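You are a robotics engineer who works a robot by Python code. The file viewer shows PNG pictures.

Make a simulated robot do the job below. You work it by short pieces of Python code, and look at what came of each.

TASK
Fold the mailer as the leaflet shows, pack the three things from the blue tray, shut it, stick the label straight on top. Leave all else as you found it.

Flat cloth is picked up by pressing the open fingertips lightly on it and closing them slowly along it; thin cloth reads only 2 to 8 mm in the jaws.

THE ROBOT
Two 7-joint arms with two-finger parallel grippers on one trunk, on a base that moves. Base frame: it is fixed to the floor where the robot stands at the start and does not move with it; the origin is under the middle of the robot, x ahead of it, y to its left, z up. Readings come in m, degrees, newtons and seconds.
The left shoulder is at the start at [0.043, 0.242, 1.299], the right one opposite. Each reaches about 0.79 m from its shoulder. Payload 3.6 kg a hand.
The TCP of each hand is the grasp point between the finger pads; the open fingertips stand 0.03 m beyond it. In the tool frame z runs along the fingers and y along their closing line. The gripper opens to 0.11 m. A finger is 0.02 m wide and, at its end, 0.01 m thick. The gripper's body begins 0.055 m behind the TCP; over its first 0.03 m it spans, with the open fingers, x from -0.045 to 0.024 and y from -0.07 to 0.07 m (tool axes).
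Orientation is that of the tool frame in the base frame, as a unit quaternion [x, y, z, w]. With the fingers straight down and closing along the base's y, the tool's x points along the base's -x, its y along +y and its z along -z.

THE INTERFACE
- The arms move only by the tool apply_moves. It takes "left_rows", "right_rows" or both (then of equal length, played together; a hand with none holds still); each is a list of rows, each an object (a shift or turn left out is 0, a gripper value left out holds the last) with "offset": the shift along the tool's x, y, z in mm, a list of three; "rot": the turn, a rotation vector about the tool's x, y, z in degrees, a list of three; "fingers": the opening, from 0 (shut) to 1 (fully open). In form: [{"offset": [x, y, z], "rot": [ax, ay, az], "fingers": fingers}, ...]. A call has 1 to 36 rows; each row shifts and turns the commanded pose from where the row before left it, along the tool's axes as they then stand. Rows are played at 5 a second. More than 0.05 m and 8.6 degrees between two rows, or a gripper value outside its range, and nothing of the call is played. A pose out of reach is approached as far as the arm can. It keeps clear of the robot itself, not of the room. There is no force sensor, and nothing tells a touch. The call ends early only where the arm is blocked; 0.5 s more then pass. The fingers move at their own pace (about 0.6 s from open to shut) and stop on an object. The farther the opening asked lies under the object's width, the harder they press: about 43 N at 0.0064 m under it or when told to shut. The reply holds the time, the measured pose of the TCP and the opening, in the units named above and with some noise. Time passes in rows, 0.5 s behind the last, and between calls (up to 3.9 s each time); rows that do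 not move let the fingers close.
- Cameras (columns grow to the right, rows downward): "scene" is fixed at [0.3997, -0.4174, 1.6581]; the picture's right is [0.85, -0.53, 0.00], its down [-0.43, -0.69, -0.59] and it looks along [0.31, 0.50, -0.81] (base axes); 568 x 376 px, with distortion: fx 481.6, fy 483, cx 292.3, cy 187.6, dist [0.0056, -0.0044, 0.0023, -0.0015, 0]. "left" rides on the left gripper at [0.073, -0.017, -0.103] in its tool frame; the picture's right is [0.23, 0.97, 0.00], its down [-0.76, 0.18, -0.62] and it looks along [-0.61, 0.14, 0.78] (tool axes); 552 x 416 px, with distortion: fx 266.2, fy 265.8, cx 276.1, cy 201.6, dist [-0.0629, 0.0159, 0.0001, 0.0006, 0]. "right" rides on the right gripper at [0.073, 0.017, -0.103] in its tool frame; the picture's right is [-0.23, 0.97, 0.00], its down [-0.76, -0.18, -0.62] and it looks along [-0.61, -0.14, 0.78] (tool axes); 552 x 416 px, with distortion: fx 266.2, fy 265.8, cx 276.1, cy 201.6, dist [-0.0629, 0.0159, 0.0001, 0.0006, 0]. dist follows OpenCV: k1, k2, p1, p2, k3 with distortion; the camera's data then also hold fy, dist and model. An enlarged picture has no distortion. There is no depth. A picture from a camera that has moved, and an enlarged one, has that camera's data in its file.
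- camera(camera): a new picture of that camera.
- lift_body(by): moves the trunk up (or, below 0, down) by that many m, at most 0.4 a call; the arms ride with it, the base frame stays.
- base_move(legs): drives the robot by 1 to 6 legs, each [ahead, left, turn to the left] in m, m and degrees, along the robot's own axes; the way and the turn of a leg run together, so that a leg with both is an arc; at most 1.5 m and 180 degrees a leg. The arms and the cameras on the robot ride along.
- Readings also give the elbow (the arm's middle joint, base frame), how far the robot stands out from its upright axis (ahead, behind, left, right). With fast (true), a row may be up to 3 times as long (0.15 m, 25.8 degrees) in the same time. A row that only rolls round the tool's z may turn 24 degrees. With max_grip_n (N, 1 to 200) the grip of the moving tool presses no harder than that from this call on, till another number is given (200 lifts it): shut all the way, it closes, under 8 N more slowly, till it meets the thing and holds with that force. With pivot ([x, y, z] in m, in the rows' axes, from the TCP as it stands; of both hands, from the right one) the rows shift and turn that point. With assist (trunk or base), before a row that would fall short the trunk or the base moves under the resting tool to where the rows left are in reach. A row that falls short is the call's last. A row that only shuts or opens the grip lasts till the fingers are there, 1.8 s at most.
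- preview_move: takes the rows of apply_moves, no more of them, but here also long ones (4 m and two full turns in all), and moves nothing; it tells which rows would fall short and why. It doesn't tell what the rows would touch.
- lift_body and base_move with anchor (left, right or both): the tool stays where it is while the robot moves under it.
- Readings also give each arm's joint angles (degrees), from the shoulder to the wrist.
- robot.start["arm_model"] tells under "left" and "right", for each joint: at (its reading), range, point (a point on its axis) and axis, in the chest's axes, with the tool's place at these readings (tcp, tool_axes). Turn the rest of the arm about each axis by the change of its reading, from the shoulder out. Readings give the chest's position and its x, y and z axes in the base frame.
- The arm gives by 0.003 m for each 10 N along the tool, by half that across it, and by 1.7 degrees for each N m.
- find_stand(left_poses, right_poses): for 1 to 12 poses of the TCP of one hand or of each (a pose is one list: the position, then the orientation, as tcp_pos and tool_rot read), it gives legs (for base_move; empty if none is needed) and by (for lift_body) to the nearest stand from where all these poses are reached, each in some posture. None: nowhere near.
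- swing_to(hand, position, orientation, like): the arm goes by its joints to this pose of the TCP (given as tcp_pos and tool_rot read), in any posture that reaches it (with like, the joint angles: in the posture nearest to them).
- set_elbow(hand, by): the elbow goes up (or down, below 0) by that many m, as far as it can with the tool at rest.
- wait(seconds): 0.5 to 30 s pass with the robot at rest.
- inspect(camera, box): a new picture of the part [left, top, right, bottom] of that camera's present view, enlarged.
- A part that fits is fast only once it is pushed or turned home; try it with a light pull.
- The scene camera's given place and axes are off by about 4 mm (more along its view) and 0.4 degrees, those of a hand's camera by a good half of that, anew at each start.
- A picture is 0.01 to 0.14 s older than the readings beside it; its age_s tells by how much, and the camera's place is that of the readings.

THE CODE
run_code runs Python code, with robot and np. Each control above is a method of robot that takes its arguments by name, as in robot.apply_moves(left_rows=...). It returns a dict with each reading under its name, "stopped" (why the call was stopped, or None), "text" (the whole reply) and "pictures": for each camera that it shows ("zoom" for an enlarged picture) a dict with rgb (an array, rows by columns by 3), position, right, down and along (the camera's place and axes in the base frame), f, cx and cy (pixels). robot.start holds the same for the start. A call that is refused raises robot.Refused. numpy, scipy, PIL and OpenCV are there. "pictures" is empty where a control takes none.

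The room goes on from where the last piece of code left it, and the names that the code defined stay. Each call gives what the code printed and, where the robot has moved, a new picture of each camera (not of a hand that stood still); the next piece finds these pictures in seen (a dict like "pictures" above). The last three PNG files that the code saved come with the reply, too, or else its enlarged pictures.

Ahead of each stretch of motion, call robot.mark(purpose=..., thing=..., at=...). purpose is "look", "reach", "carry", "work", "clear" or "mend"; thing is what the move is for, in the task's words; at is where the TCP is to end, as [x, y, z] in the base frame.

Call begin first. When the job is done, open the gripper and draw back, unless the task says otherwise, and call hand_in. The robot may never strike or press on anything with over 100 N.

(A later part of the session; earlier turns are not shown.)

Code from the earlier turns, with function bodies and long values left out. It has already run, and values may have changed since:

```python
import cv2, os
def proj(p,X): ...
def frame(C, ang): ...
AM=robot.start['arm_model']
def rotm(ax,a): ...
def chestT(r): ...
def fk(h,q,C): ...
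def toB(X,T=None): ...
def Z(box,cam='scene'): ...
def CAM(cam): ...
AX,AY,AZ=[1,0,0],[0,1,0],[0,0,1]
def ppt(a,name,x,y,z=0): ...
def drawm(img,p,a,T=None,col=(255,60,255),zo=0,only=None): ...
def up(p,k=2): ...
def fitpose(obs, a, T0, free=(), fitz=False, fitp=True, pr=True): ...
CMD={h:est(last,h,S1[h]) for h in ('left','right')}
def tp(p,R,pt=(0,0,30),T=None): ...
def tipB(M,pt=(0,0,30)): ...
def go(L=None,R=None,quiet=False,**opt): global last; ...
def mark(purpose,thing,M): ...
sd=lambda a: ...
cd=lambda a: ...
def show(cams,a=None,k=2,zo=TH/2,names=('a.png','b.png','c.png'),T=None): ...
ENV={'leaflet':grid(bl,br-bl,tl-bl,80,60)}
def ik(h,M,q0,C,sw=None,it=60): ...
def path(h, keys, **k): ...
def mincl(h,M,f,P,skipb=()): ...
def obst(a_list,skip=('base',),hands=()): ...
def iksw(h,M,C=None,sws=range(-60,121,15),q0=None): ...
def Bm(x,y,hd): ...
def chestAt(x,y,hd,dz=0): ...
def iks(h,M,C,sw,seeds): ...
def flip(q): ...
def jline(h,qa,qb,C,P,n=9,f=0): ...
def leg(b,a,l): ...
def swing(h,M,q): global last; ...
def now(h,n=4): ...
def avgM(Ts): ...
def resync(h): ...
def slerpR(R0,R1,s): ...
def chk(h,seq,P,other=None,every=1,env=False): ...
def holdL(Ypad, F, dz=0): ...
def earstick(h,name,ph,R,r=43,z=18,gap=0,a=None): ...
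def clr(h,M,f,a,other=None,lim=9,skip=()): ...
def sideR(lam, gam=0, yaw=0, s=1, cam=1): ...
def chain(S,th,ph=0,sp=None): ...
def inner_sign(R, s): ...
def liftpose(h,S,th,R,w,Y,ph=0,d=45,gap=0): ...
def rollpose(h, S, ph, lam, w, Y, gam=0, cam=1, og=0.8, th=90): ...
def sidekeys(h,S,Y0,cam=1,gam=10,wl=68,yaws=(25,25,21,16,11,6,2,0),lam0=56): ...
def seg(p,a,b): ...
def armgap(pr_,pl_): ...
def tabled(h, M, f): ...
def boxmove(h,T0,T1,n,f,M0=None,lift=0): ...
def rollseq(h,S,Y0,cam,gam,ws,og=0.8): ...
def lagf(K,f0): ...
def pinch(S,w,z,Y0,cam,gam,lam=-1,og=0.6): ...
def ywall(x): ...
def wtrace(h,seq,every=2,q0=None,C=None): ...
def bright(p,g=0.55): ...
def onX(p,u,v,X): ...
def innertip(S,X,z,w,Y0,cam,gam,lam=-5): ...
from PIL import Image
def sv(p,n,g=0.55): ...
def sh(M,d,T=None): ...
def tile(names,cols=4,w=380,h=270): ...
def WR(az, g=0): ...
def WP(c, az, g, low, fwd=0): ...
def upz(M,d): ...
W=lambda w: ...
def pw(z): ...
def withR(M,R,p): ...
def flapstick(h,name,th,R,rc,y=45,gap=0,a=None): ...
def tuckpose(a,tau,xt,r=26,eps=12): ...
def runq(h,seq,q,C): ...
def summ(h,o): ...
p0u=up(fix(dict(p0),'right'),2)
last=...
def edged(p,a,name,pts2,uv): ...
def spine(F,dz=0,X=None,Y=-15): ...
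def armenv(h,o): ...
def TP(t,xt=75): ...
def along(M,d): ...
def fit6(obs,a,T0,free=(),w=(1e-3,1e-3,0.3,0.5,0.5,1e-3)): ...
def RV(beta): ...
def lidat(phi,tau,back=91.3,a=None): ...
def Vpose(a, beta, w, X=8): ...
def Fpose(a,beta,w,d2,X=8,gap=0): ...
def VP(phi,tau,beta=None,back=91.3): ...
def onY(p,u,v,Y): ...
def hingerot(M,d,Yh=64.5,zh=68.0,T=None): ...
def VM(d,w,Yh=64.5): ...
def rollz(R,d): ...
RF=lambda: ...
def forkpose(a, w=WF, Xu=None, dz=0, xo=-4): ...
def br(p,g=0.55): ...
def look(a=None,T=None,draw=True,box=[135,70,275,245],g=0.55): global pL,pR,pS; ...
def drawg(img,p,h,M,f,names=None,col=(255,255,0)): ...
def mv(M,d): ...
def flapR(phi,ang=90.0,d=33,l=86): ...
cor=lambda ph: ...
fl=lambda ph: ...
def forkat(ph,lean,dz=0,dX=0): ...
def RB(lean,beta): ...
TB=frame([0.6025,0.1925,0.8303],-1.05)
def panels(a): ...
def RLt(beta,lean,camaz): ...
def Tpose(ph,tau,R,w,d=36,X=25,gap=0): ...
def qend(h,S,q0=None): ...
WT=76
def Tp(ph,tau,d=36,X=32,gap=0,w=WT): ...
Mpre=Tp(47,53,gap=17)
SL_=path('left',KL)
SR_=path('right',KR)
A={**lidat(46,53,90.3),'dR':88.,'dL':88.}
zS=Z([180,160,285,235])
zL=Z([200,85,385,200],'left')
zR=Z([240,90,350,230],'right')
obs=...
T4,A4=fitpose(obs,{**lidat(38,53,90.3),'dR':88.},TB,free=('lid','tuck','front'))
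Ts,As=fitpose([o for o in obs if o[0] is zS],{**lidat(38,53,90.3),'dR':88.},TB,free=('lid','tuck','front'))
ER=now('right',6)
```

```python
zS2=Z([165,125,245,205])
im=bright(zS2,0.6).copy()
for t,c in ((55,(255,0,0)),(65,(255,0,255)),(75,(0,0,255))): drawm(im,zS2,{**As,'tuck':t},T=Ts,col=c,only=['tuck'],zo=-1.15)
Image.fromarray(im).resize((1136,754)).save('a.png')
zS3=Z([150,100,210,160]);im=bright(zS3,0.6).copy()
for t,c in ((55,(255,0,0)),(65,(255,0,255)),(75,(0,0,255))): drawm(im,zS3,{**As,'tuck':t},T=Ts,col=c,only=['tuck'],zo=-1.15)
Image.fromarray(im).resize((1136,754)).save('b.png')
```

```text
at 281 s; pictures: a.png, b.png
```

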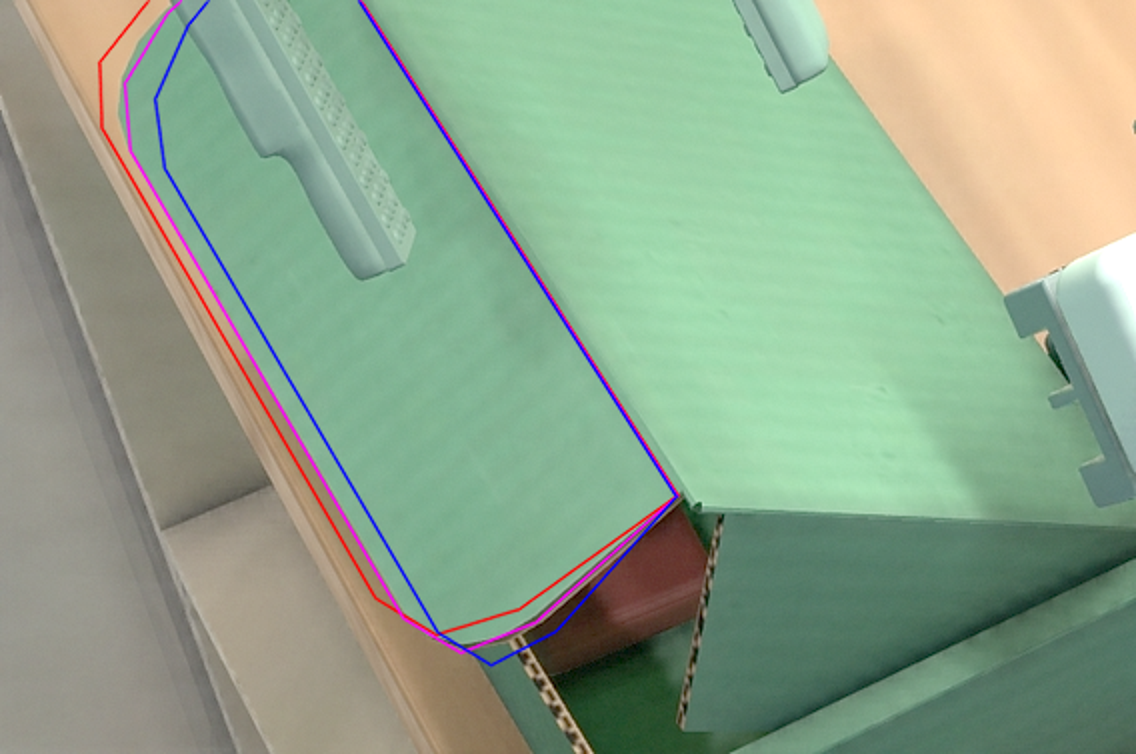

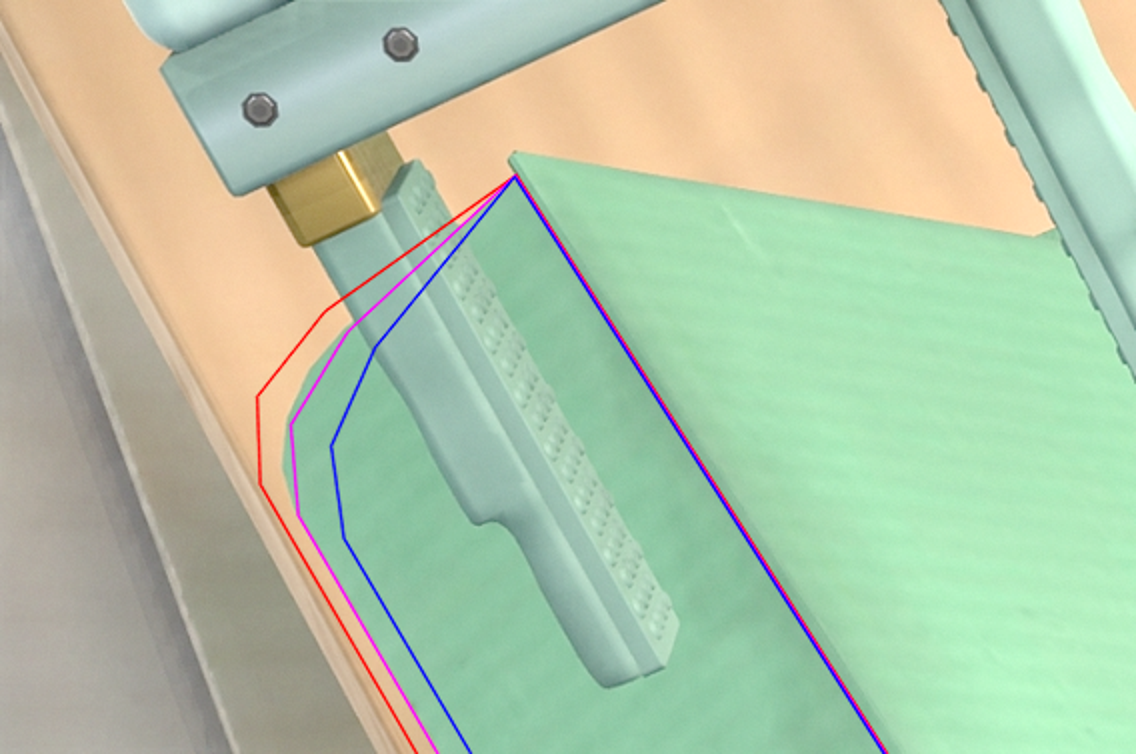

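```python
resync('left');resync('right')
print(tipB(CMD['right'],(0,10,30)),tipB(CMD['left'],(-10,WT/2,30)))
KL=[(Tp(37,64,gap=22),None,1),(Tp(37,64,gap=8),None,1),(Tp(37,64,gap=1.5),None,1),(Tp(36,68),None,1),(Tp(35,76),None,1),(Tp(34,86),None,1),(Tp(33,95),None,1),(Tp(32,102),None,1),(Tp(31.5,106),None,1)]
SL_=path('left',KL)
MB=tp([41,65.6,55],CMD['right'][:3,:3],(0,10,30))
SR_=path('right',[(MB,0,2)])
for M,f in SL_: print(tipB(M,(-10,WT/2,30)).round(1))
print(qend('left',SL_))
mark('work','mailer tuck',SL_[-1][0])
r=go(SL_,SR_)
A={**lidat(31.5,106,90.3),'dR':88.,'dL':88.}
zS=Z([180,160,285,235]);sv(zS,'a.png',0.5)
zL=Z([220,85,405,230],'left');sv(zL,'b.png',0.55)
Image.fromarray(drawm(bright(zS,0.5).copy(),zS,A,T=Ts,only=['tuck','lid','front','oR'])).resize((1136,754)).save('c.png')
```

```text
[40.2631 66.7313 52.7959] [ 33.69   -58.0853 173.1998]
[ 32.  -79.4 147.1]
[ 32.  -73.  134.7]
[ 32.  -70.1 128.9]
[ 32.  -69.3 123. ]
[ 32.  -67.3 116.6]
[ 32.  -63.7 109.8]
[ 32.  -59.8 104.4]
[ 32.  -56.4 100.4]
[ 32.  -54.3  98.5]
(array([ 65.0259,  26.7017, -53.2507, 101.9301, 110.2921, -98.3256,
       150.1194]), np.float64(13.332568548225254), np.float64(9.883217847805855e-05))
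left tip [ 48.8 -24.7 114.4] aim [ 48.9 -22.9 114.9] drot [-0.5  0.2 -0.3] w 0.0764 elbow [0.3578, 0.4559, 1.0223] q [65.5, 26.9, -53.8, 102.0, 111.0, -98.5, 150.3]
right tip [39.6 75.8 54.6] aim [39.8 75.4 53.5] drot [-0.  0.  0.] w 0.0 elbow [0.5261, -0.2009, 1.0664] q [77.8, 19.0, -73.5, 64.5, 123.9, -78.2, -24.3]
t 283.4 stopped None chest [0.1637, 0.0486, 1.1738] out [0.653, 0.31, 0.436, 0.392]
at 283 s; pictures: scene, left, a.png, b.png, c.png
```

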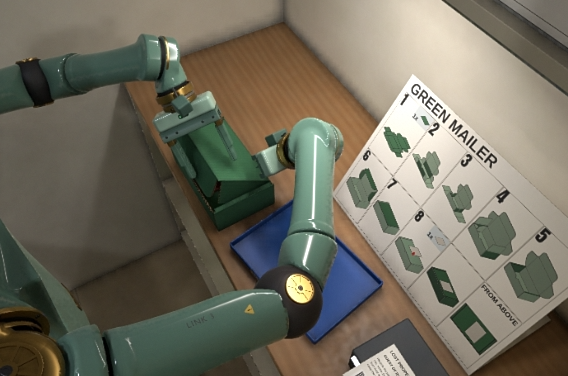

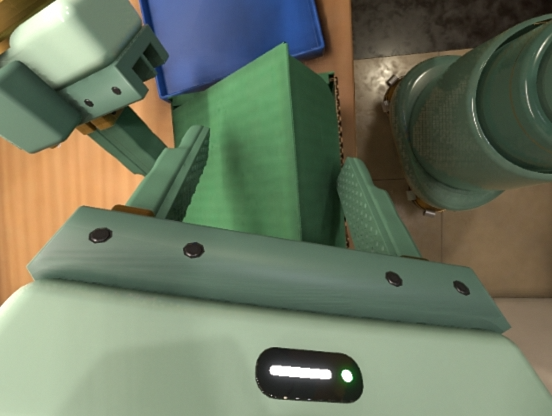

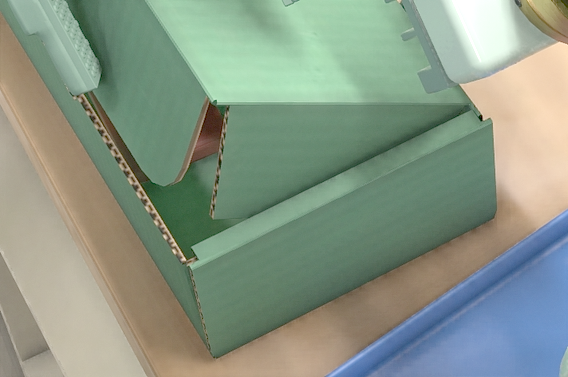

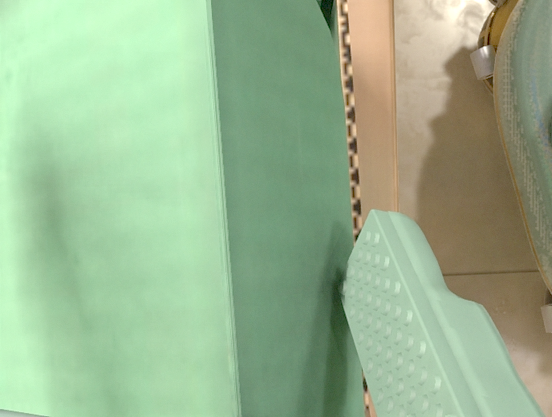

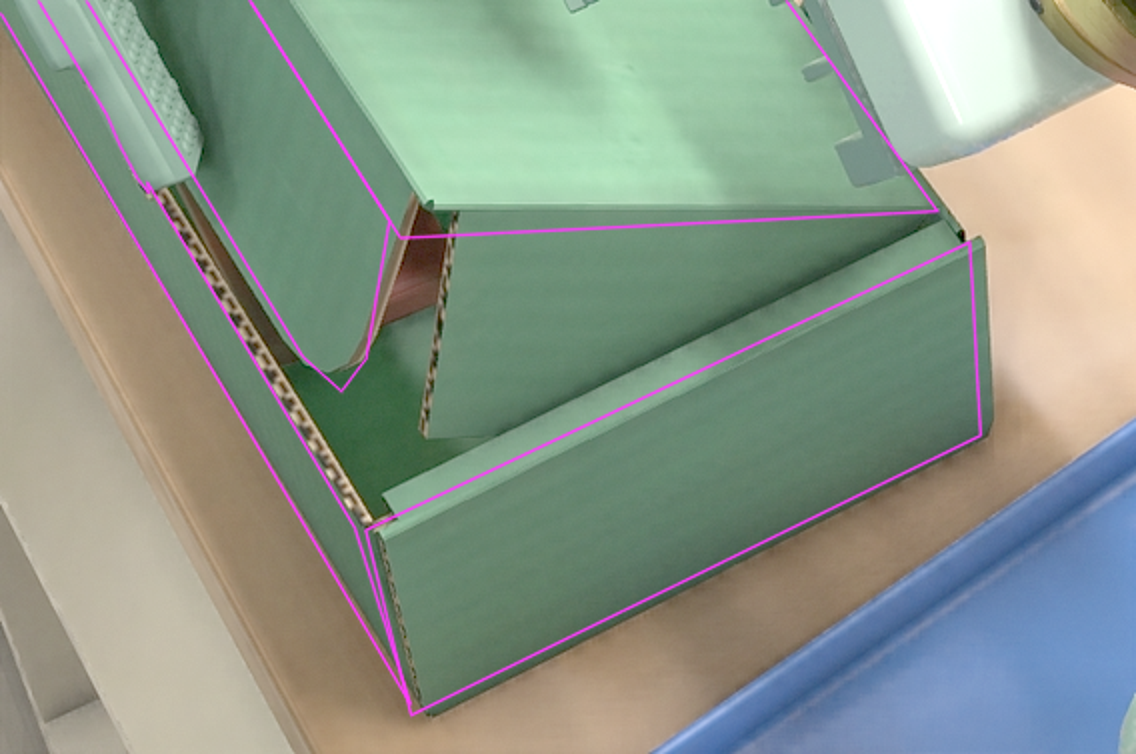

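```python
zS=Z([180,160,285,235])
obs=[(zS,186,260,'front',105,-65.5,0),(zS,215,358,'base',108.5,-65,-1),(zS,497,217,'base',108.5,65,-1),(zS,492,120,'oR',67,65,-1.15),(zS,215,102,'lid',97,125.8,0),(zS,213,218,'dR',57,97,0),(zS,228,105,'dR',0,117,0),(zS,79,95,'front',10,-65.5,0)]
Ts2,As2=fitpose(obs,{**lidat(33,102,90.3),'dR':88.},Ts,free=('lid','front'))
print('phi',180-As2['back']-As2['lid'])
zS2=Z([185,150,235,205]);im=bright(zS2,0.5).copy()
for t,c in ((98,(255,0,0)),(103,(255,0,255)),(108,(0,0,255))): drawm(im,zS2,{**As2,'tuck':t},T=Ts2,col=c,only=['tuck','front'],zo=-1.15)
Image.fromarray(im).resize((1136,754)).save('a.png')
pL=up(CAM('left'),2);zL=Z([260,30,380,160],'left');sv(zL,'b.png',0.5)
for t in (98,101,103,106):
  for ph in (33,27,25): print(t,ph,ppt(lidat(ph,t,90.3),'tuck',0,59.5,-1.15).round(1),end=' | ')
  print()
print(ppt(As2,'front',0,-65.5,1.15))
```

```text
d [ 1.03 -0.29  0.69 -0.  ] C [0.6057 0.1939 0.8303] ang -0.1 {'lid': np.float64(55.2), 'front': np.float64(88.6)} res [-0.2  0.8 -0.8  0.6 -0.7 -0.  -0.6 -0.3 -0.6  0.8  1.2  0.1  1.9 -0.4
 -0.2 -1.7]
phi 34.47175240954134
98 33 [  0.  -68.   82.2] | 98 27 [  0.  -68.9  68.4] | 98 25 [  0.  -68.9  63.8] | 
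101 33 [  0.  -65.2  80.9] | 101 27 [  0.  -65.9  67.4] | 101 25 [  0.  -65.9  62.9] | 
103 33 [  0.  -63.3  80.1] | 103 27 [  0.  -63.9  66.8] | 103 25 [  0.  -63.9  62.4] | 
106 33 [  0.  -60.3  79.1] | 106 27 [  0.  -60.9  66.1] | 106 25 [  0.  -60.8  61.7] | 
[  0.     -64.4893  66.6583]
at 283 s; pictures: a.png, b.png
```

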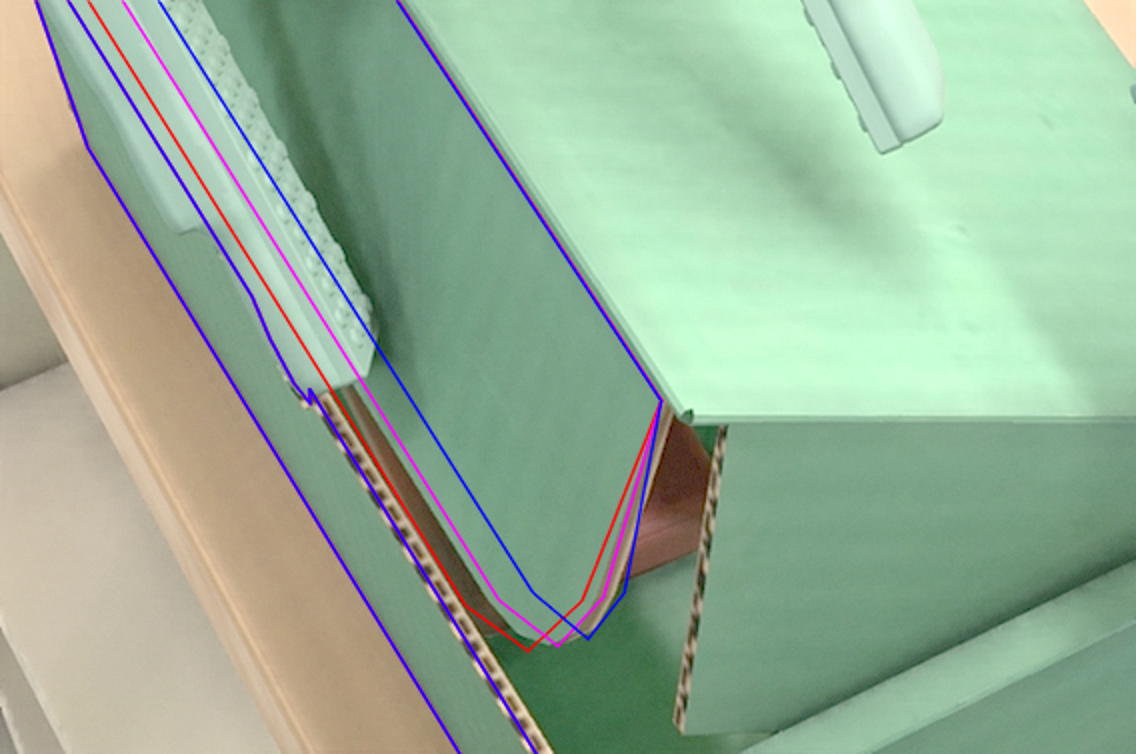

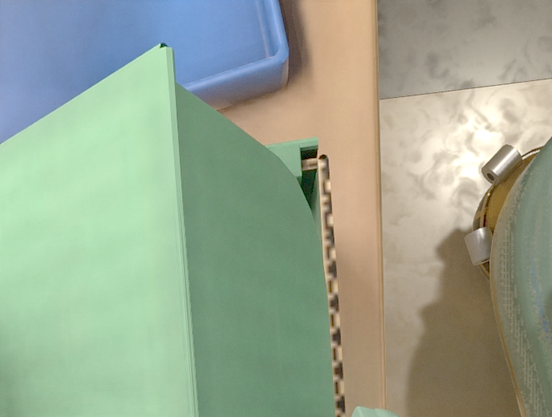

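```python
ML0=CMD['left'].copy()
PP=lambda ph,t:ppt(lidat(ph,t,90.3),'tuck',0,42,-1.15)
SL_=[(sh(ML0,PP(p,t)-PP(34,102)),W(WT)) for p,t in ((33,105),(30.5,106.8),(27,107),(24,106),(22.3,104))]
for M,f in SL_: print(tipB(M,(-10,WT/2,30)).round(1),tipB(M,(-10,WT/2+10,30)).round(1),tipB(M,(-10,-WT/2,30)).round(1))
mark('work','mailer tuck',SL_[-1][0])
r=go(SL_,None)
zS=Z([180,160,285,235]);sv(zS,'a.png',0.5)
zL=Z([240,20,420,190],'left');sv(zL,'b.png',0.5)
```

```text
[ 32.  -52.8  95.6] [ 29.6 -62.1  92.6] [ 50.2  17.4 118.3]
[ 32.  -52.7  90. ] [ 29.6 -61.9  87. ] [ 50.2  17.5 112.7]
[ 32.  -53.8  82.6] [ 29.6 -63.   79.6] [ 50.2  16.4 105.3]
[ 32.  -55.2  76.4] [ 29.6 -64.4  73.4] [50.2 15.  99.1]
[ 32.  -56.8  73. ] [ 29.6 -66.1  70. ] [50.2 13.4 95.7]
left tip [ 47.5 -28.1  88.7] aim [ 48.9 -25.4  89.4] drot [-0.3  0.3 -0.4] w 0.0761 elbow [0.3487, 0.4533, 1.0075] q [61.2, 26.7, -52.8, 102.1, 107.4, -97.5, 147.8]
right tip [39.4 75.7 54.6] aim [39.8 75.4 53.5] drot [-0.1  0.   0. ] w 0.0 elbow [0.5267, -0.2038, 1.0687] q [77.8, 19.0, -73.5, 64.6, 123.9, -78.2, -24.2]
t 284.8 stopped None chest [0.164, 0.0489, 1.1738] out [0.653, 0.31, 0.435, 0.392]
at 285 s; pictures: scene, left, a.png, b.png
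```

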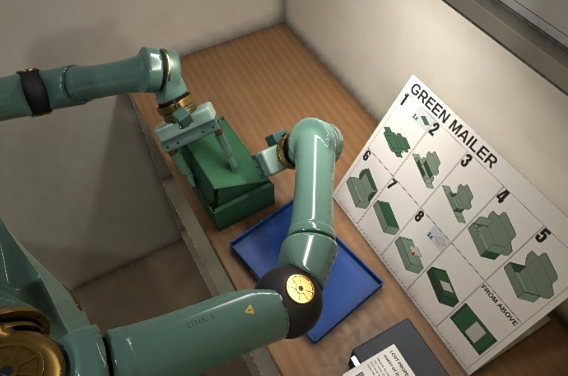

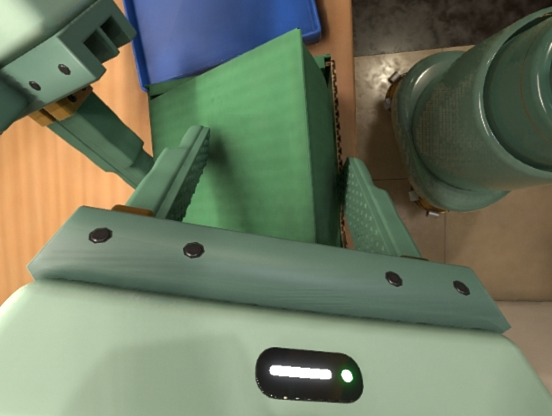

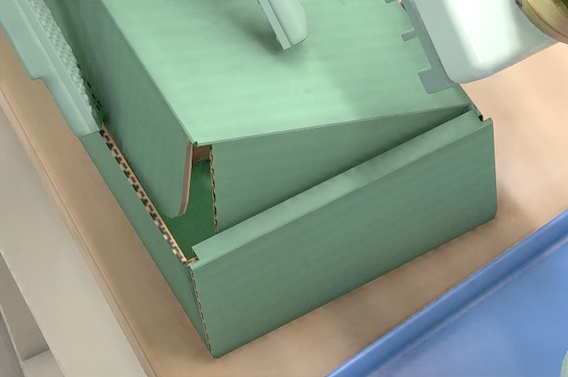

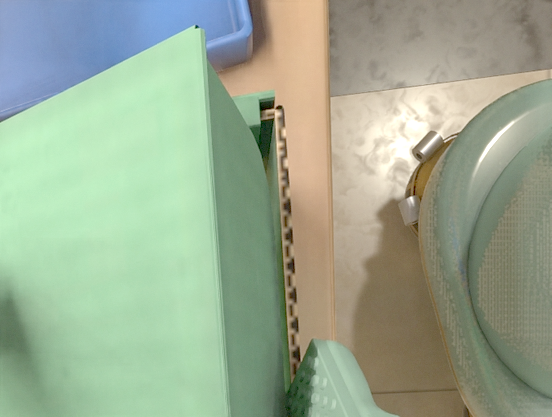

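```python
TB=frame([0.6035,0.1922,0.8303],-0.5)
resync('left')
ML0=CMD['left'].copy();PR=(-10,-WT/2,30);print(tipB(ML0,PR),tipB(ML0,(-10,WT/2,30)))
Xr=tipB(ML0,PR)[0]
def Lp(ph,l=76,gap=0): return tp(ppt(lidat(ph,100,90.3),'lid',Xr,l,-1.15-gap),ML0[:3,:3],PR)
SL_=[(sh(ML0,[0,-6,1.5]),W(WT)),(Lp(23,gap=1.5),W(WT))]+[(Lp(p),W(WT)) for p in (19,13,7,2.5,0,-1.5)]
for (M,f),p in zip(SL_,(23,23,19,13,7,2.5,0,-1.5)): print(tipB(M,PR).round(1),clr('left',M,f,lidat(p,90+p*0.55,90.3),other=('right',CMD['right'],0),lim=8))
mark('work','mailer lid',SL_[-1][0])
r=go(SL_,None)
zS=Z([180,160,285,235]);sv(zS,'a.png',0.5)
zL=Z([120,20,420,250],'left');sv(zL,'b.png',0.5)
pR=up(CAM('right'),2);sv(pR,'c.png',0.5)
```

```text
[48.8569 10.5749 95.3419] [ 29.5894 -59.456   72.9715]
[48.9  4.6 96.8] {'tip+|front': 6.1, 'tip+|tuck': 5.0, 'tip-|lid': 3.3}
[48.9 -5.3 99.3] {'tip-|lid': 1.8}
[48.9 -7.8 93. ] {'tip-|lid': 0.6}
[ 48.9 -10.1  85.4] {'tip-|lid': 0.6}
[ 48.9 -11.6  77.6] {'tip-|lid': 0.6}
[ 48.9 -12.2  71.6] {'tip-|lid': 0.6}
[ 48.9 -12.3  68.3] {'tip-|lid': 0.6}
[ 48.9 -12.3  66.3] {'tip-|lid': 0.6}
left tip [ 47.1 -51.4  59.9] aim [ 47.  -51.1  60.1] drot [ 0.4 -0.1  0.1] w 0.0761 elbow [0.3264, 0.4633, 0.9885] q [55.9, 29.1, -53.4, 106.5, 102.6, -93.8, 146.5]
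right tip [39.7 74.2 54.6] aim [40.2 74.  53.5] drot [-0.1  0.   0. ] w 0.0 elbow [0.5267, -0.2038, 1.0687] q [77.8, 19.0, -73.5, 64.6, 123.9, -78.2, -24.2]
t 286.7 stopped None chest [0.1638, 0.049, 1.1738] out [0.653, 0.31, 0.446, 0.392]
at 287 s; pictures: scene, left, a.png, b.png, c.png
```

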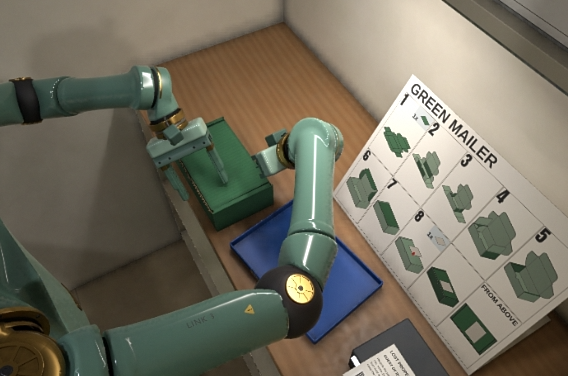

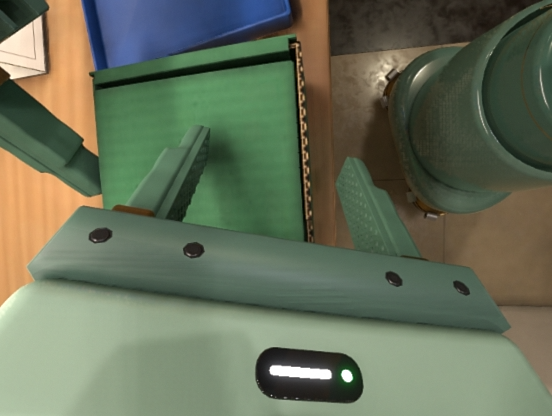

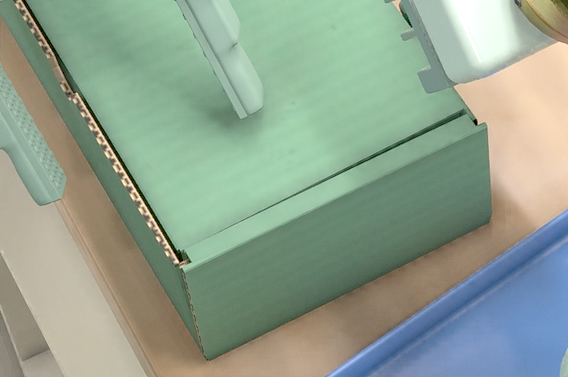

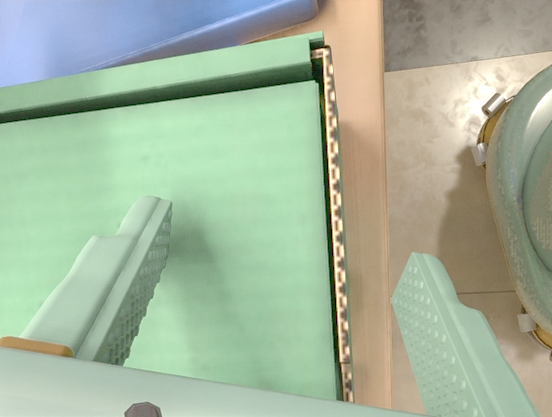

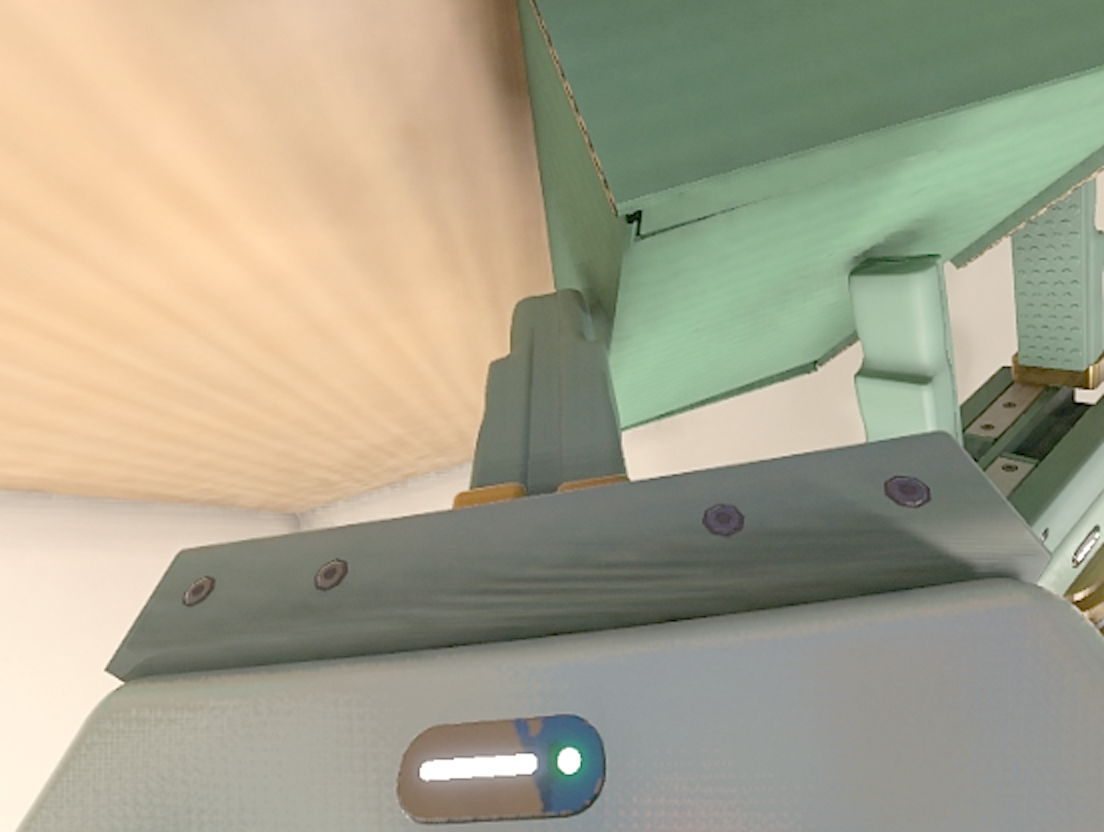

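```python
zD=Z([330,305,450,376]);sv(zD,'a.png',0.8)
z8=Z([385,215,505,376]);Image.fromarray(z8['rgb']).resize((1136,754)).save('b.png')
sv(up(CAM('scene'),2),'c.png',0.7)
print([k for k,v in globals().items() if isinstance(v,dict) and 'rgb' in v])
```

```text
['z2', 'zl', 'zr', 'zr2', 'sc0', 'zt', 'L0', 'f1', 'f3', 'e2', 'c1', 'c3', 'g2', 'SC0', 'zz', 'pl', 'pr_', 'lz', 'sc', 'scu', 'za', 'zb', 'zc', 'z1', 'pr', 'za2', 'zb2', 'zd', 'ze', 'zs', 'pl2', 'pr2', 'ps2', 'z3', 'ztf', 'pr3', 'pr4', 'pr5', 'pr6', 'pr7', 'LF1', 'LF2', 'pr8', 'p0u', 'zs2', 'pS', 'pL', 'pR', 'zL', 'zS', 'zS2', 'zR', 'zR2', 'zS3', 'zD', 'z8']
at 287 s; pictures: a.png, b.png, c.png
```

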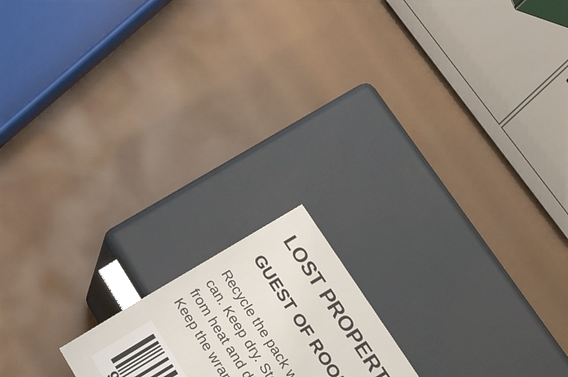

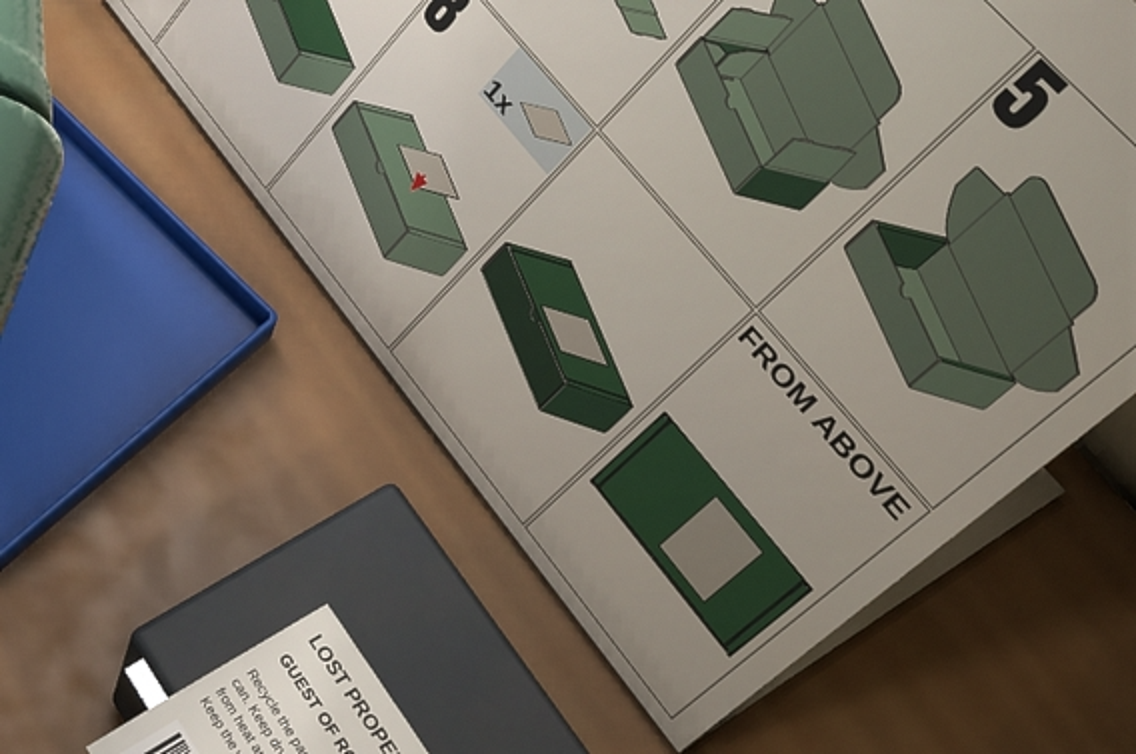

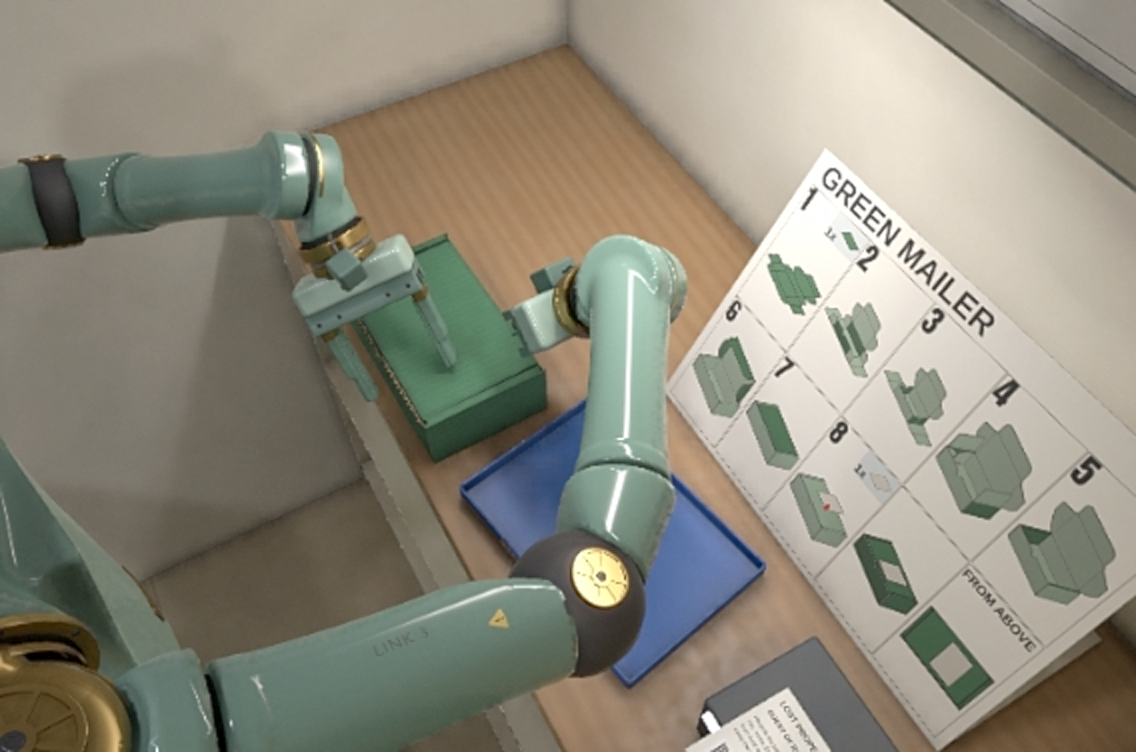

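```python
H=cv2.getPerspectiveTransform(np.float32([(667,413),(811,588),(731,657),(591,481)]),np.float32([(-108.6,65.2),(108.6,65.2),(108.6,-65.2),(-108.6,-65.2)]))
print(cv2.perspectiveTransform(np.float32([[(716,498),(761,553),(705,602),(661,546)]]),H).round(1))
Xd=np.array([0.60,-0.32,0.92])
cands=[]
def scan(name,p):
    try:
        dep=(Xd-p['position'])@np.array(p['along']);uv=proj(p,Xd)[0];h,w=p['rgb'].shape[:2]
        c=Xd-p['position'];tn=np.hypot(c@np.array(p['right']),c@np.array(p['down']))/max(dep,1e-6)
        if dep>0 and tn<1.4 and 0<uv[0]<w and 0<uv[1]<h: cands.append((name,p));print(name,np.round(p['position'],3),round(dep,2),uv.round(),(w,h),round(p['f']))
    except Exception as e: pass
for k,v in list(globals().items()):
    if isinstance(v,dict) and 'rgb' in v: scan(k,v)
    elif isinstance(v,dict) and 'pictures' in v:
        for kk,vv in v['pictures'].items(): scan(k+'.'+kk,vv)
    elif isinstance(v,list) and v and isinstance(v[0],dict) and 'rgb' in v[0]:
        for i,vv in enumerate(v): scan(f'{k}[{i}]',vv)
for kk,vv in robot.start['pictures'].items(): scan('start.'+kk,vv)
import os,glob
print(len(glob.glob('*.png')),sorted(glob.glob('*.png'))[:20],os.getcwd())
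```

```text
[[[-14.5  45. ]
  [ 53.3  44.9]
  [ 53.5 -47.8]
  [-14.8 -47. ]]]
p0u [0.21  0.036 1.165] 0.48 [273. 629.] (1104, 832) 532
start.right [0.212 0.037 1.164] 0.48 [136. 314.] (552, 416) 266
7 ['a.png', 'b.png', 'big_L.png', 'big_R.png', 'big_sc.png', 'c.png', 'top.png'] /workdir/runs/start0
at 287 s; pictures: none, as the robot has not moved
```

```python
sv(p0u,'a.png',0.7)
im=bright(p0u,0.7)[520:760,130:450];Image.fromarray(cv2.resize(im,None,fx=3.4,fy=3.4,interpolation=cv2.INTER_CUBIC)).save('b.png')
print({k:np.round(p0u[k],3) for k in ('position','right','down','along')})
```

```text
{'position': array([0.21 , 0.036, 1.165]), 'right': array([0.228, 0.974, 0.002]), 'down': array([ 0.761, -0.18 ,  0.623]), 'along': array([ 0.607, -0.141, -0.782])}
at 287 s; pictures: a.png, b.png
```

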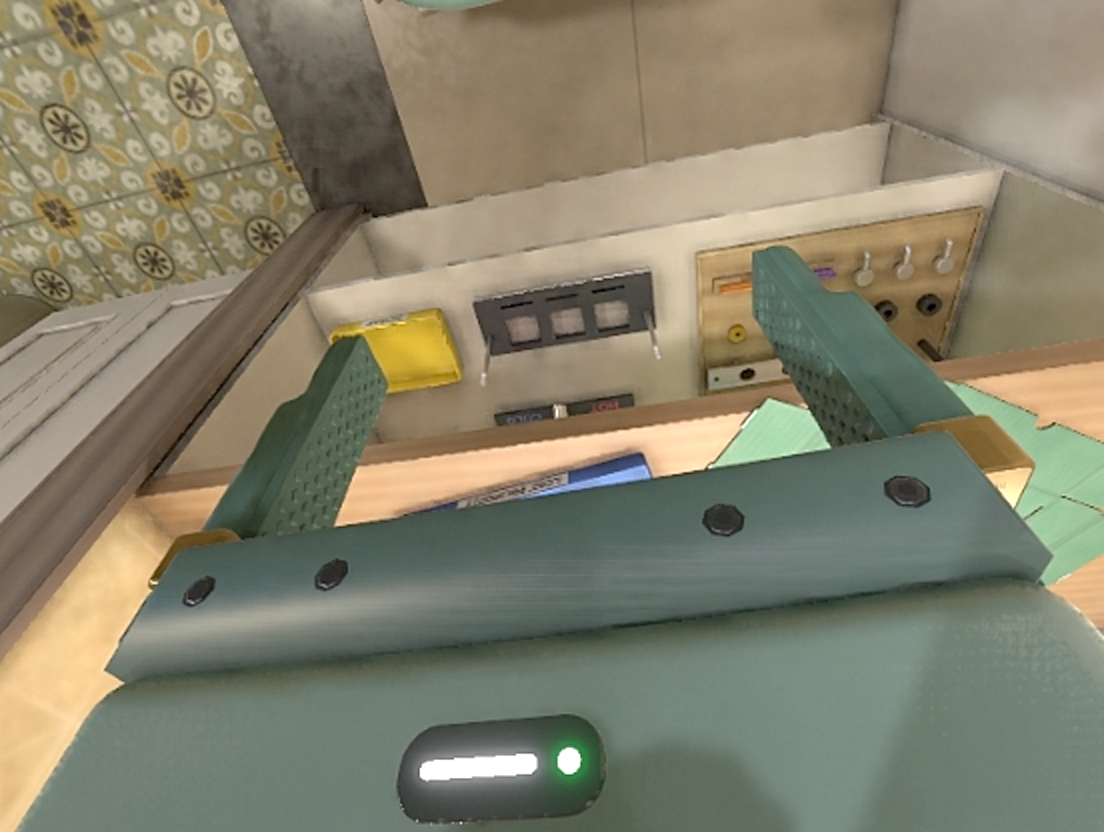

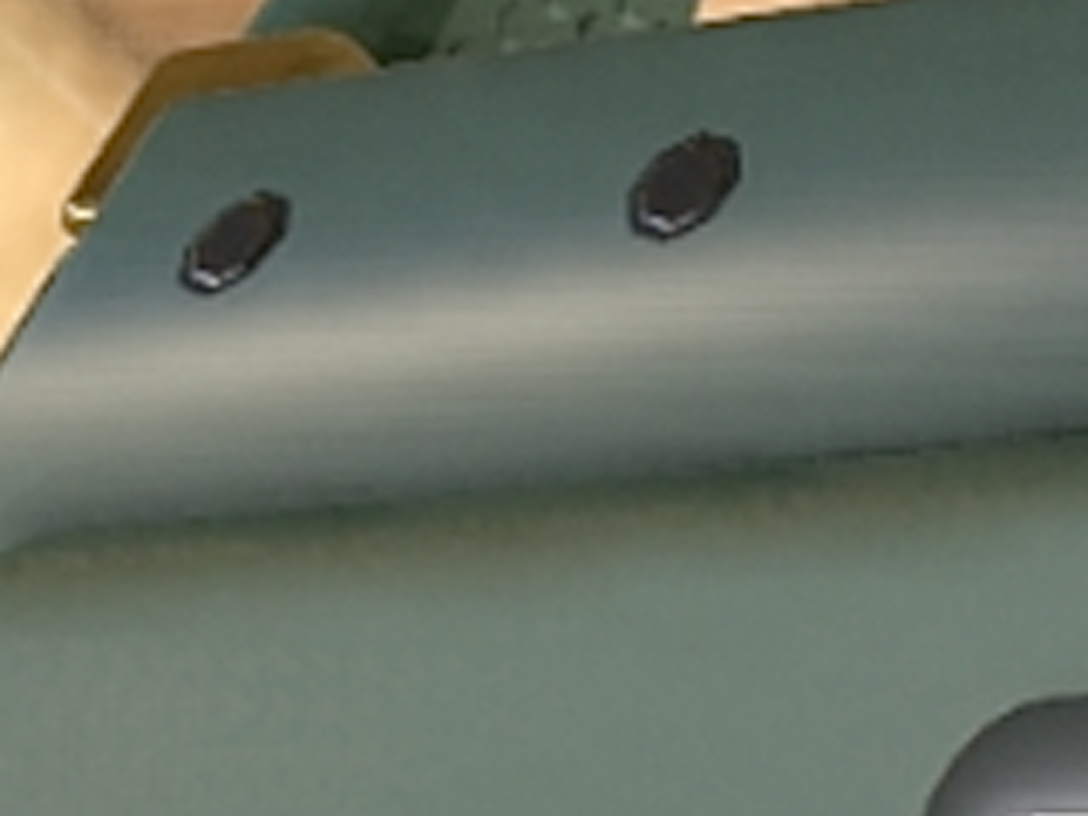

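```python
print({k:(v.min(0).round(3),v.max(0).round(3)) for k,v in ENV.items()})
print(last['text'])
```

```text
{'leaflet': (array([ 0.77 , -0.385,  0.83 ]), array([0.932, 0.041, 1.089])), 'tray': (array([ 0.543, -0.203,  0.852]), array([0.742, 0.058, 0.852])), 'lwall': (array([0.1  , 0.618, 0.8  ]), array([1.   , 0.648, 1.4  ])), 'items': (array([ 0.58 , -0.18 ,  0.856]), array([0.72 , 0.01 , 0.856])), 'disp': (array([ 0.572, -0.39 ,  0.83 ]), array([ 0.737, -0.26 ,  0.92 ]))}
clock: 286.7
left_tcp_pos: [0.5494, 0.1629, 0.9149]
left_tool_rot: [-0.541, 0.783, -0.279, -0.126]
left_width: 0.0761
left_joint angles: [55.9, 29.1, -53.4, 106.5, 102.6, -93.8, 146.5]
left_elbow: [0.3264, 0.4633, 0.9885]
right_tcp_pos: [0.6835, 0.1337, 0.9076]
right_tool_rot: [0.681, -0.648, -0.296, -0.172]
right_width: 0.0
right_joint angles: [77.8, 19.0, -73.5, 64.6, 123.9, -78.2, -24.2]
right_elbow: [0.5267, -0.2038, 1.0687]
left joints allow a turn about the tool's z of: [330.0, -30.0]
trunk travel left (down, up): [-0.287, 0.476]
robot x, y, heading: [0.11, 0.0377, 11.5]
stands out: [0.653, 0.31, 0.446, 0.392]
chest position: [0.1638, 0.049, 1.1738]
chest axes: [[0.968, 0.1937, -0.1596], [-0.1962, 0.9806, -0.0002], [0.1565, 0.0315, 0.9872]]
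at 287 s; pictures: none, as the robot has not moved
```

```python
def RH(yaw,tilt,side):
    # tool points along world azimuth yaw, level; camera to the left (side=+1) or right (-1); then tilted down about the label's cross axis
    z=np.array([cd(yaw),sd(yaw),0]);x=side*np.array([-sd(yaw),cd(yaw),0]);R=np.array([x,np.cross(z,x),z]).T
    return rotm(AY,np.radians(tilt))@R
def PW(tip,R,pt=(0,0,30)):
    M=np.eye(4);M[:3,:3]=R;M[:3,3]=np.array(tip,float)-R@np.array(pt,float)/1000;return M
rg=np.array(AM['right']['range']);rng=np.random.default_rng(0)
def sols(h,M,C,n=40):
    rg=np.array(AM[h]['range']);out=[]
    for _ in range(n):
        q0=rng.uniform(rg[:,0],rg[:,1]);q,e,pts=ik(h,M,q0,C);q=(q+180)%360-180
        mg=np.minimum(q-rg[:,0],rg[:,1]-q).min()
        if e<1e-3 and mg>3: out.append((q,mg,pts))
    return out
C=chestT(last);print(fk('right',last['right_joint angles'],C)[1].round(3))
for base in ((0.11,0.038,11.5),(0.0,0.038,0)):
  C=chestAt(*base)
  for side in (1,-1):
    M=PW([0.59,-0.322,0.92],RH(0,0,side));print('base',base,'side',side)
    for q,mg,pts in sorted(sols('right',M,C),key=lambda s:(np.sign(s[0][5]),s[0][2]))[::2]: print('  ',q.round(),round(mg),'elb',pts[3].round(2))
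```

```text
[[ 0.217 -0.118  1.171]
 [ 0.23  -0.184  1.171]
 [ 0.317 -0.198  1.139]
 [ 0.526 -0.202  1.068]
 [ 0.602 -0.143  1.056]
 [ 0.716  0.015  1.053]
 [ 0.706  0.049  1.011]]
base (0.11, 0.038, 11.5) side 1
   [  50.   91. -107.  127.  -38.  -94. -104.] 17 elb [ 0.3  -0.49  1.15]
   [ -31.   91.  -27.  127.  -37.  -96. -102.] 17 elb [ 0.31 -0.49  1.15]
   [-31.  16.  27. 127.  17.  -4. 104.] 17 elb [ 0.08 -0.31  0.93]
   [-24.   4.  33. 127.  78. -18.  43.] 17 elb [ 0.09 -0.25  0.9 ]
   [ 20.  91. -77. 127.  85.  94.  20.] 17 elb [ 0.3  -0.49  1.15]
   [ -27.    8.   31.  127. -115.   13. -138.] 17 elb [ 0.09 -0.27  0.91]
base (0.11, 0.038, 11.5) side -1
   [  87.   91. -144.  127.  -39.  -93.   76.] 3 elb [ 0.3  -0.49  1.15]
   [  74.   91. -131.  127.  -39.  -93.   76.] 16 elb [ 0.3  -0.49  1.15]
   [ 22.  91. -79. 127. -38. -94.  77.] 17 elb [ 0.3  -0.49  1.15]
   [-34.  91. -24. 127. -37. -96.  78.] 17 elb [ 0.31 -0.49  1.15]
   [-32.  17.  26. 127. -17.  -4. -42.] 17 elb [ 0.08 -0.32  0.93]
   [  48.   91. -105.  127.   85.   94. -160.] 12 elb [ 0.3  -0.49  1.15]
   [  25.   91.  -82.  127.   85.   94. -160.] 12 elb [ 0.3  -0.49  1.15]
   [ -36.   27.   22.  127.  106.   14. -169.] 3 elb [ 0.09 -0.37  0.96]
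   [ -31.   15.   27.  127. -151.    5.   87.] 13 elb [ 0.08 -0.31  0.92]
   [ -19.   -3.   39.  127. -111.   29.   24.] 17 elb [ 0.11 -0.21  0.88]
base (0.0, 0.038, 0) side 1
   [  94.   61. -135.  107.  -25.  -79. -106.] 12 elb [ 0.24 -0.47  1.13]
   [  74.   66. -109.  107.  -33.  -69. -118.] 37 elb [ 0.2  -0.48  1.1 ]
   [  64.   67.  -96.  107.  -35.  -65. -123.] 37 elb [ 0.19 -0.48  1.08]
   [  32.   64.  -55.  107.  -42.  -50. -138.] 34 elb [ 0.15 -0.47  1.03]
   [  6.  36.  -8. 107. -31. -20. 166.] 6 elb [ 0.09 -0.39  0.92]
   [  9.   3.  19. 107.  58. -30.  53.] 26 elb [ 0.1  -0.23  0.86]
   [  78.   66. -114.  107.  109.   71.   25.] 33 elb [ 0.21 -0.48  1.1 ]
   [ 60.  67. -91. 107. 110.  63.  22.] 37 elb [ 0.19 -0.48  1.08]
   [ 21.  59. -40. 107. 113.  43.  11.] 37 elb [ 0.13 -0.46  1.  ]
   [ 96. -18. 139. 107. 155. 119.  93.] 5 elb [ 0.38 -0.13  1.13]
base (0.0, 0.038, 0) side -1
   [ 57.  67. -87. 107. -37. -62.  54.] 37 elb [ 0.18 -0.48  1.07]
   [  5.  29.  -2. 107. -11. -16. -43.] 37 elb [ 0.08 -0.35  0.9 ]
   [   9.    4.   19.  107.   58.  -29. -127.] 27 elb [ 0.1  -0.23  0.86]
   [  94.   61. -135.  107.  110.   79. -151.] 12 elb [ 0.24 -0.47  1.13]
   [  39.   66.  -65.  107.  111.   54. -162.] 10 elb [ 0.16 -0.48  1.04]
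   [  36.   65.  -61.  107.  111.   53. -163.] 9 elb [ 0.16 -0.48  1.04]
   [  6.  35.  -7. 107. 142.  19. 152.] 20 elb [ 0.09 -0.38  0.91]
   [   6.   15.   10.  107. -151.   19.   68.] 13 elb [ 0.09 -0.29  0.87]
   [  22.  -18.   42.  107. -140.   55.    4.] 5 elb [ 0.16 -0.12  0.88]
at 287 s; pictures: none, as the robot has not moved
```

```python
def trace(h,S,q,C,show=()):
    rg=np.array(AM[h]['range']);mg=999;eb=0;out=[];dq=0
    for i,(M,f) in enumerate(S):
        q1,e,pts=ik(h,M,q,C);dq=max(dq,np.abs(q1-q).max());q=q1;mg=min(mg,np.minimum(q-rg[:,0],rg[:,1]-q).min());eb=max(eb,e);out.append((q,e,pts))
    return out,mg,eb,dq
def trunkd(pts,base):
    seg=np.vstack([np.linspace(pts[3],pts[4],4),np.linspace(pts[4],pts[5],8),pts[6:7]]);return np.hypot(seg[:,0]-base[0],seg[:,1]-base[1]).min()
for base in ((0.11,0.038,11.5),(0.02,0.02,11.5),(-0.03,0.038,0),(0.0,0.08,15)):
  C=chestAt(*base)
  for yaw in (0,15,30):
    Rg=RH(yaw,0,1);Mg=PW([0.59,-0.322,0.92],Rg);Mp=PW([0.572,0.173,0.922],RH(yaw+2,18,1))
    Ms=PW([0.64,0.05,1.0],CMD['right'][:3,:3]);q0=ik('right',Ms,np.array(last['right_joint angles']),C)[0]
    S1=path('right',[PW([0.53,-0.32,0.95],Rg),Mg],start=Ms);S2=path('right',[PW([0.57,-0.30,0.96],RH(yaw,5,1)),Mp],start=Mg)
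    o1,m1,e1,d1=trace('right',S1,q0,C);o2,m2,e2,d2=trace('right',S2,o1[-1][0],C)
    print(base,yaw,len(S1),'grasp',o1[-1][0].round(),round(m1),round(d1),o1[-1][2][3].round(2),'| place',o2[-1][0].round(),round(m2),round(d2),o2[-1][2][3].round(2),'trunk',round(min(trunkd(o[2],base) for o in o1+o2),2),round(max(e1,e2),4))
```

```text
(0.11, 0.038, 11.5) 0 23 grasp [  79.   91. -136.  127.  321.  -93. -104.] -157 18 [ 0.3  -0.49  1.15] | place [  60.   -0.  -93.  104.  400. -150. -117.] -236 11 [ 0.46 -0.11  0.97] trunk 0.25 0.0001
(0.11, 0.038, 11.5) 15 22 grasp [  66.   97. -122.  120.  296.  -75.  -95.] -132 15 [ 0.27 -0.49  1.16] | place [  60.   10.  -93.  115.  379. -122. -137.] -215 10 [ 0.47 -0.16  0.97] trunk 0.26 0.0001
(0.11, 0.038, 11.5) 30 20 grasp [  56.   98. -110.  110.  272.  -70.  -75.] -108 13 [ 0.27 -0.49  1.17] | place [  58.   21.  -92.  121.  364.  -93. -151.] -200 10 [ 0.47 -0.22  0.97] trunk 0.28 0.0001
(0.02, 0.02, 11.5) 0 23 grasp [  33.   82.  -73.  118.  325.  -77. -116.] -163 20 [ 0.24 -0.49  1.11] | place [  51.   -2.  -73.   90.  365. -112. -156.] -203 12 [ 0.34 -0.12  0.95] trunk 0.34 0.0001
(0.02, 0.02, 11.5) 15 22 grasp [  34.   87.  -76.  111.  300.  -62. -101.] -139 15 [ 0.23 -0.5   1.13] | place [  52.    8.  -74.  101.  363.  -93. -164.] -200 10 [ 0.36 -0.18  0.95] trunk 0.35 0.0001
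(0.02, 0.02, 11.5) 30 20 grasp [ 34.  88. -74. 101. 271. -56. -75.] -113 12 [ 0.22 -0.5   1.14] | place [  54.   19.  -76.  106.  360.  -71. -169.] -196 12 [ 0.37 -0.23  0.96] trunk 0.37 0.0001
(-0.03, 0.038, 0) 0 23 grasp [100.  13.  -9. -78. 196. -96. -49.] -96 18 [ 0.35 -0.27  1.2 ] | place [ 103.  -43.   16.  -50.  256.  -63. -119.] -99 13 [0.27 0.   1.21] trunk 0.31 0.0185
(-0.03, 0.038, 0) 15 22 grasp [  97.   15.  -18.  -72.  183. -102.  -34.] -90 16 [ 0.35 -0.28  1.19] | place [109. -49.  -4. -61. 234. -44. -89.] -97 12 [0.24 0.03 1.23] trunk 0.27 0.0203
(-0.03, 0.038, 0) 30 20 grasp [  94.   19.  -24.  -60.  174. -109.  -20.] -79 16 [ 0.34 -0.29  1.17] | place [107. -47. -14. -64. 202. -48. -53.] -91 9 [0.25 0.03 1.23] trunk 0.28 0.0204
(0.0, 0.08, 15) 0 23 grasp [  50.   90.  -95.  110.  320.  -75. -101.] -156 14 [ 0.23 -0.43  1.15] | place [  59.   15.  -80.  103.  380. -120. -143.] -216 10 [ 0.38 -0.12  0.98] trunk 0.36 0.0001
(0.0, 0.08, 15) 15 22 grasp [ 45.  92. -91. 101. 293. -65. -82.] -131 11 [ 0.22 -0.43  1.16] | place [  56.   25.  -78.  111.  369.  -95. -156.] -205 10 [ 0.37 -0.18  0.98] trunk 0.37 0.0001
(0.0, 0.08, 15) 30 20 grasp [ 41.  91. -86.  88. 268. -66. -58.] -109 10 [ 0.23 -0.43  1.15] | place [  57.   35.  -78.  114.  361.  -69. -162.] -197 13 [ 0.37 -0.23  0.99] trunk 0.4 0.0001
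at 287 s; pictures: none, as the robot has not moved
```

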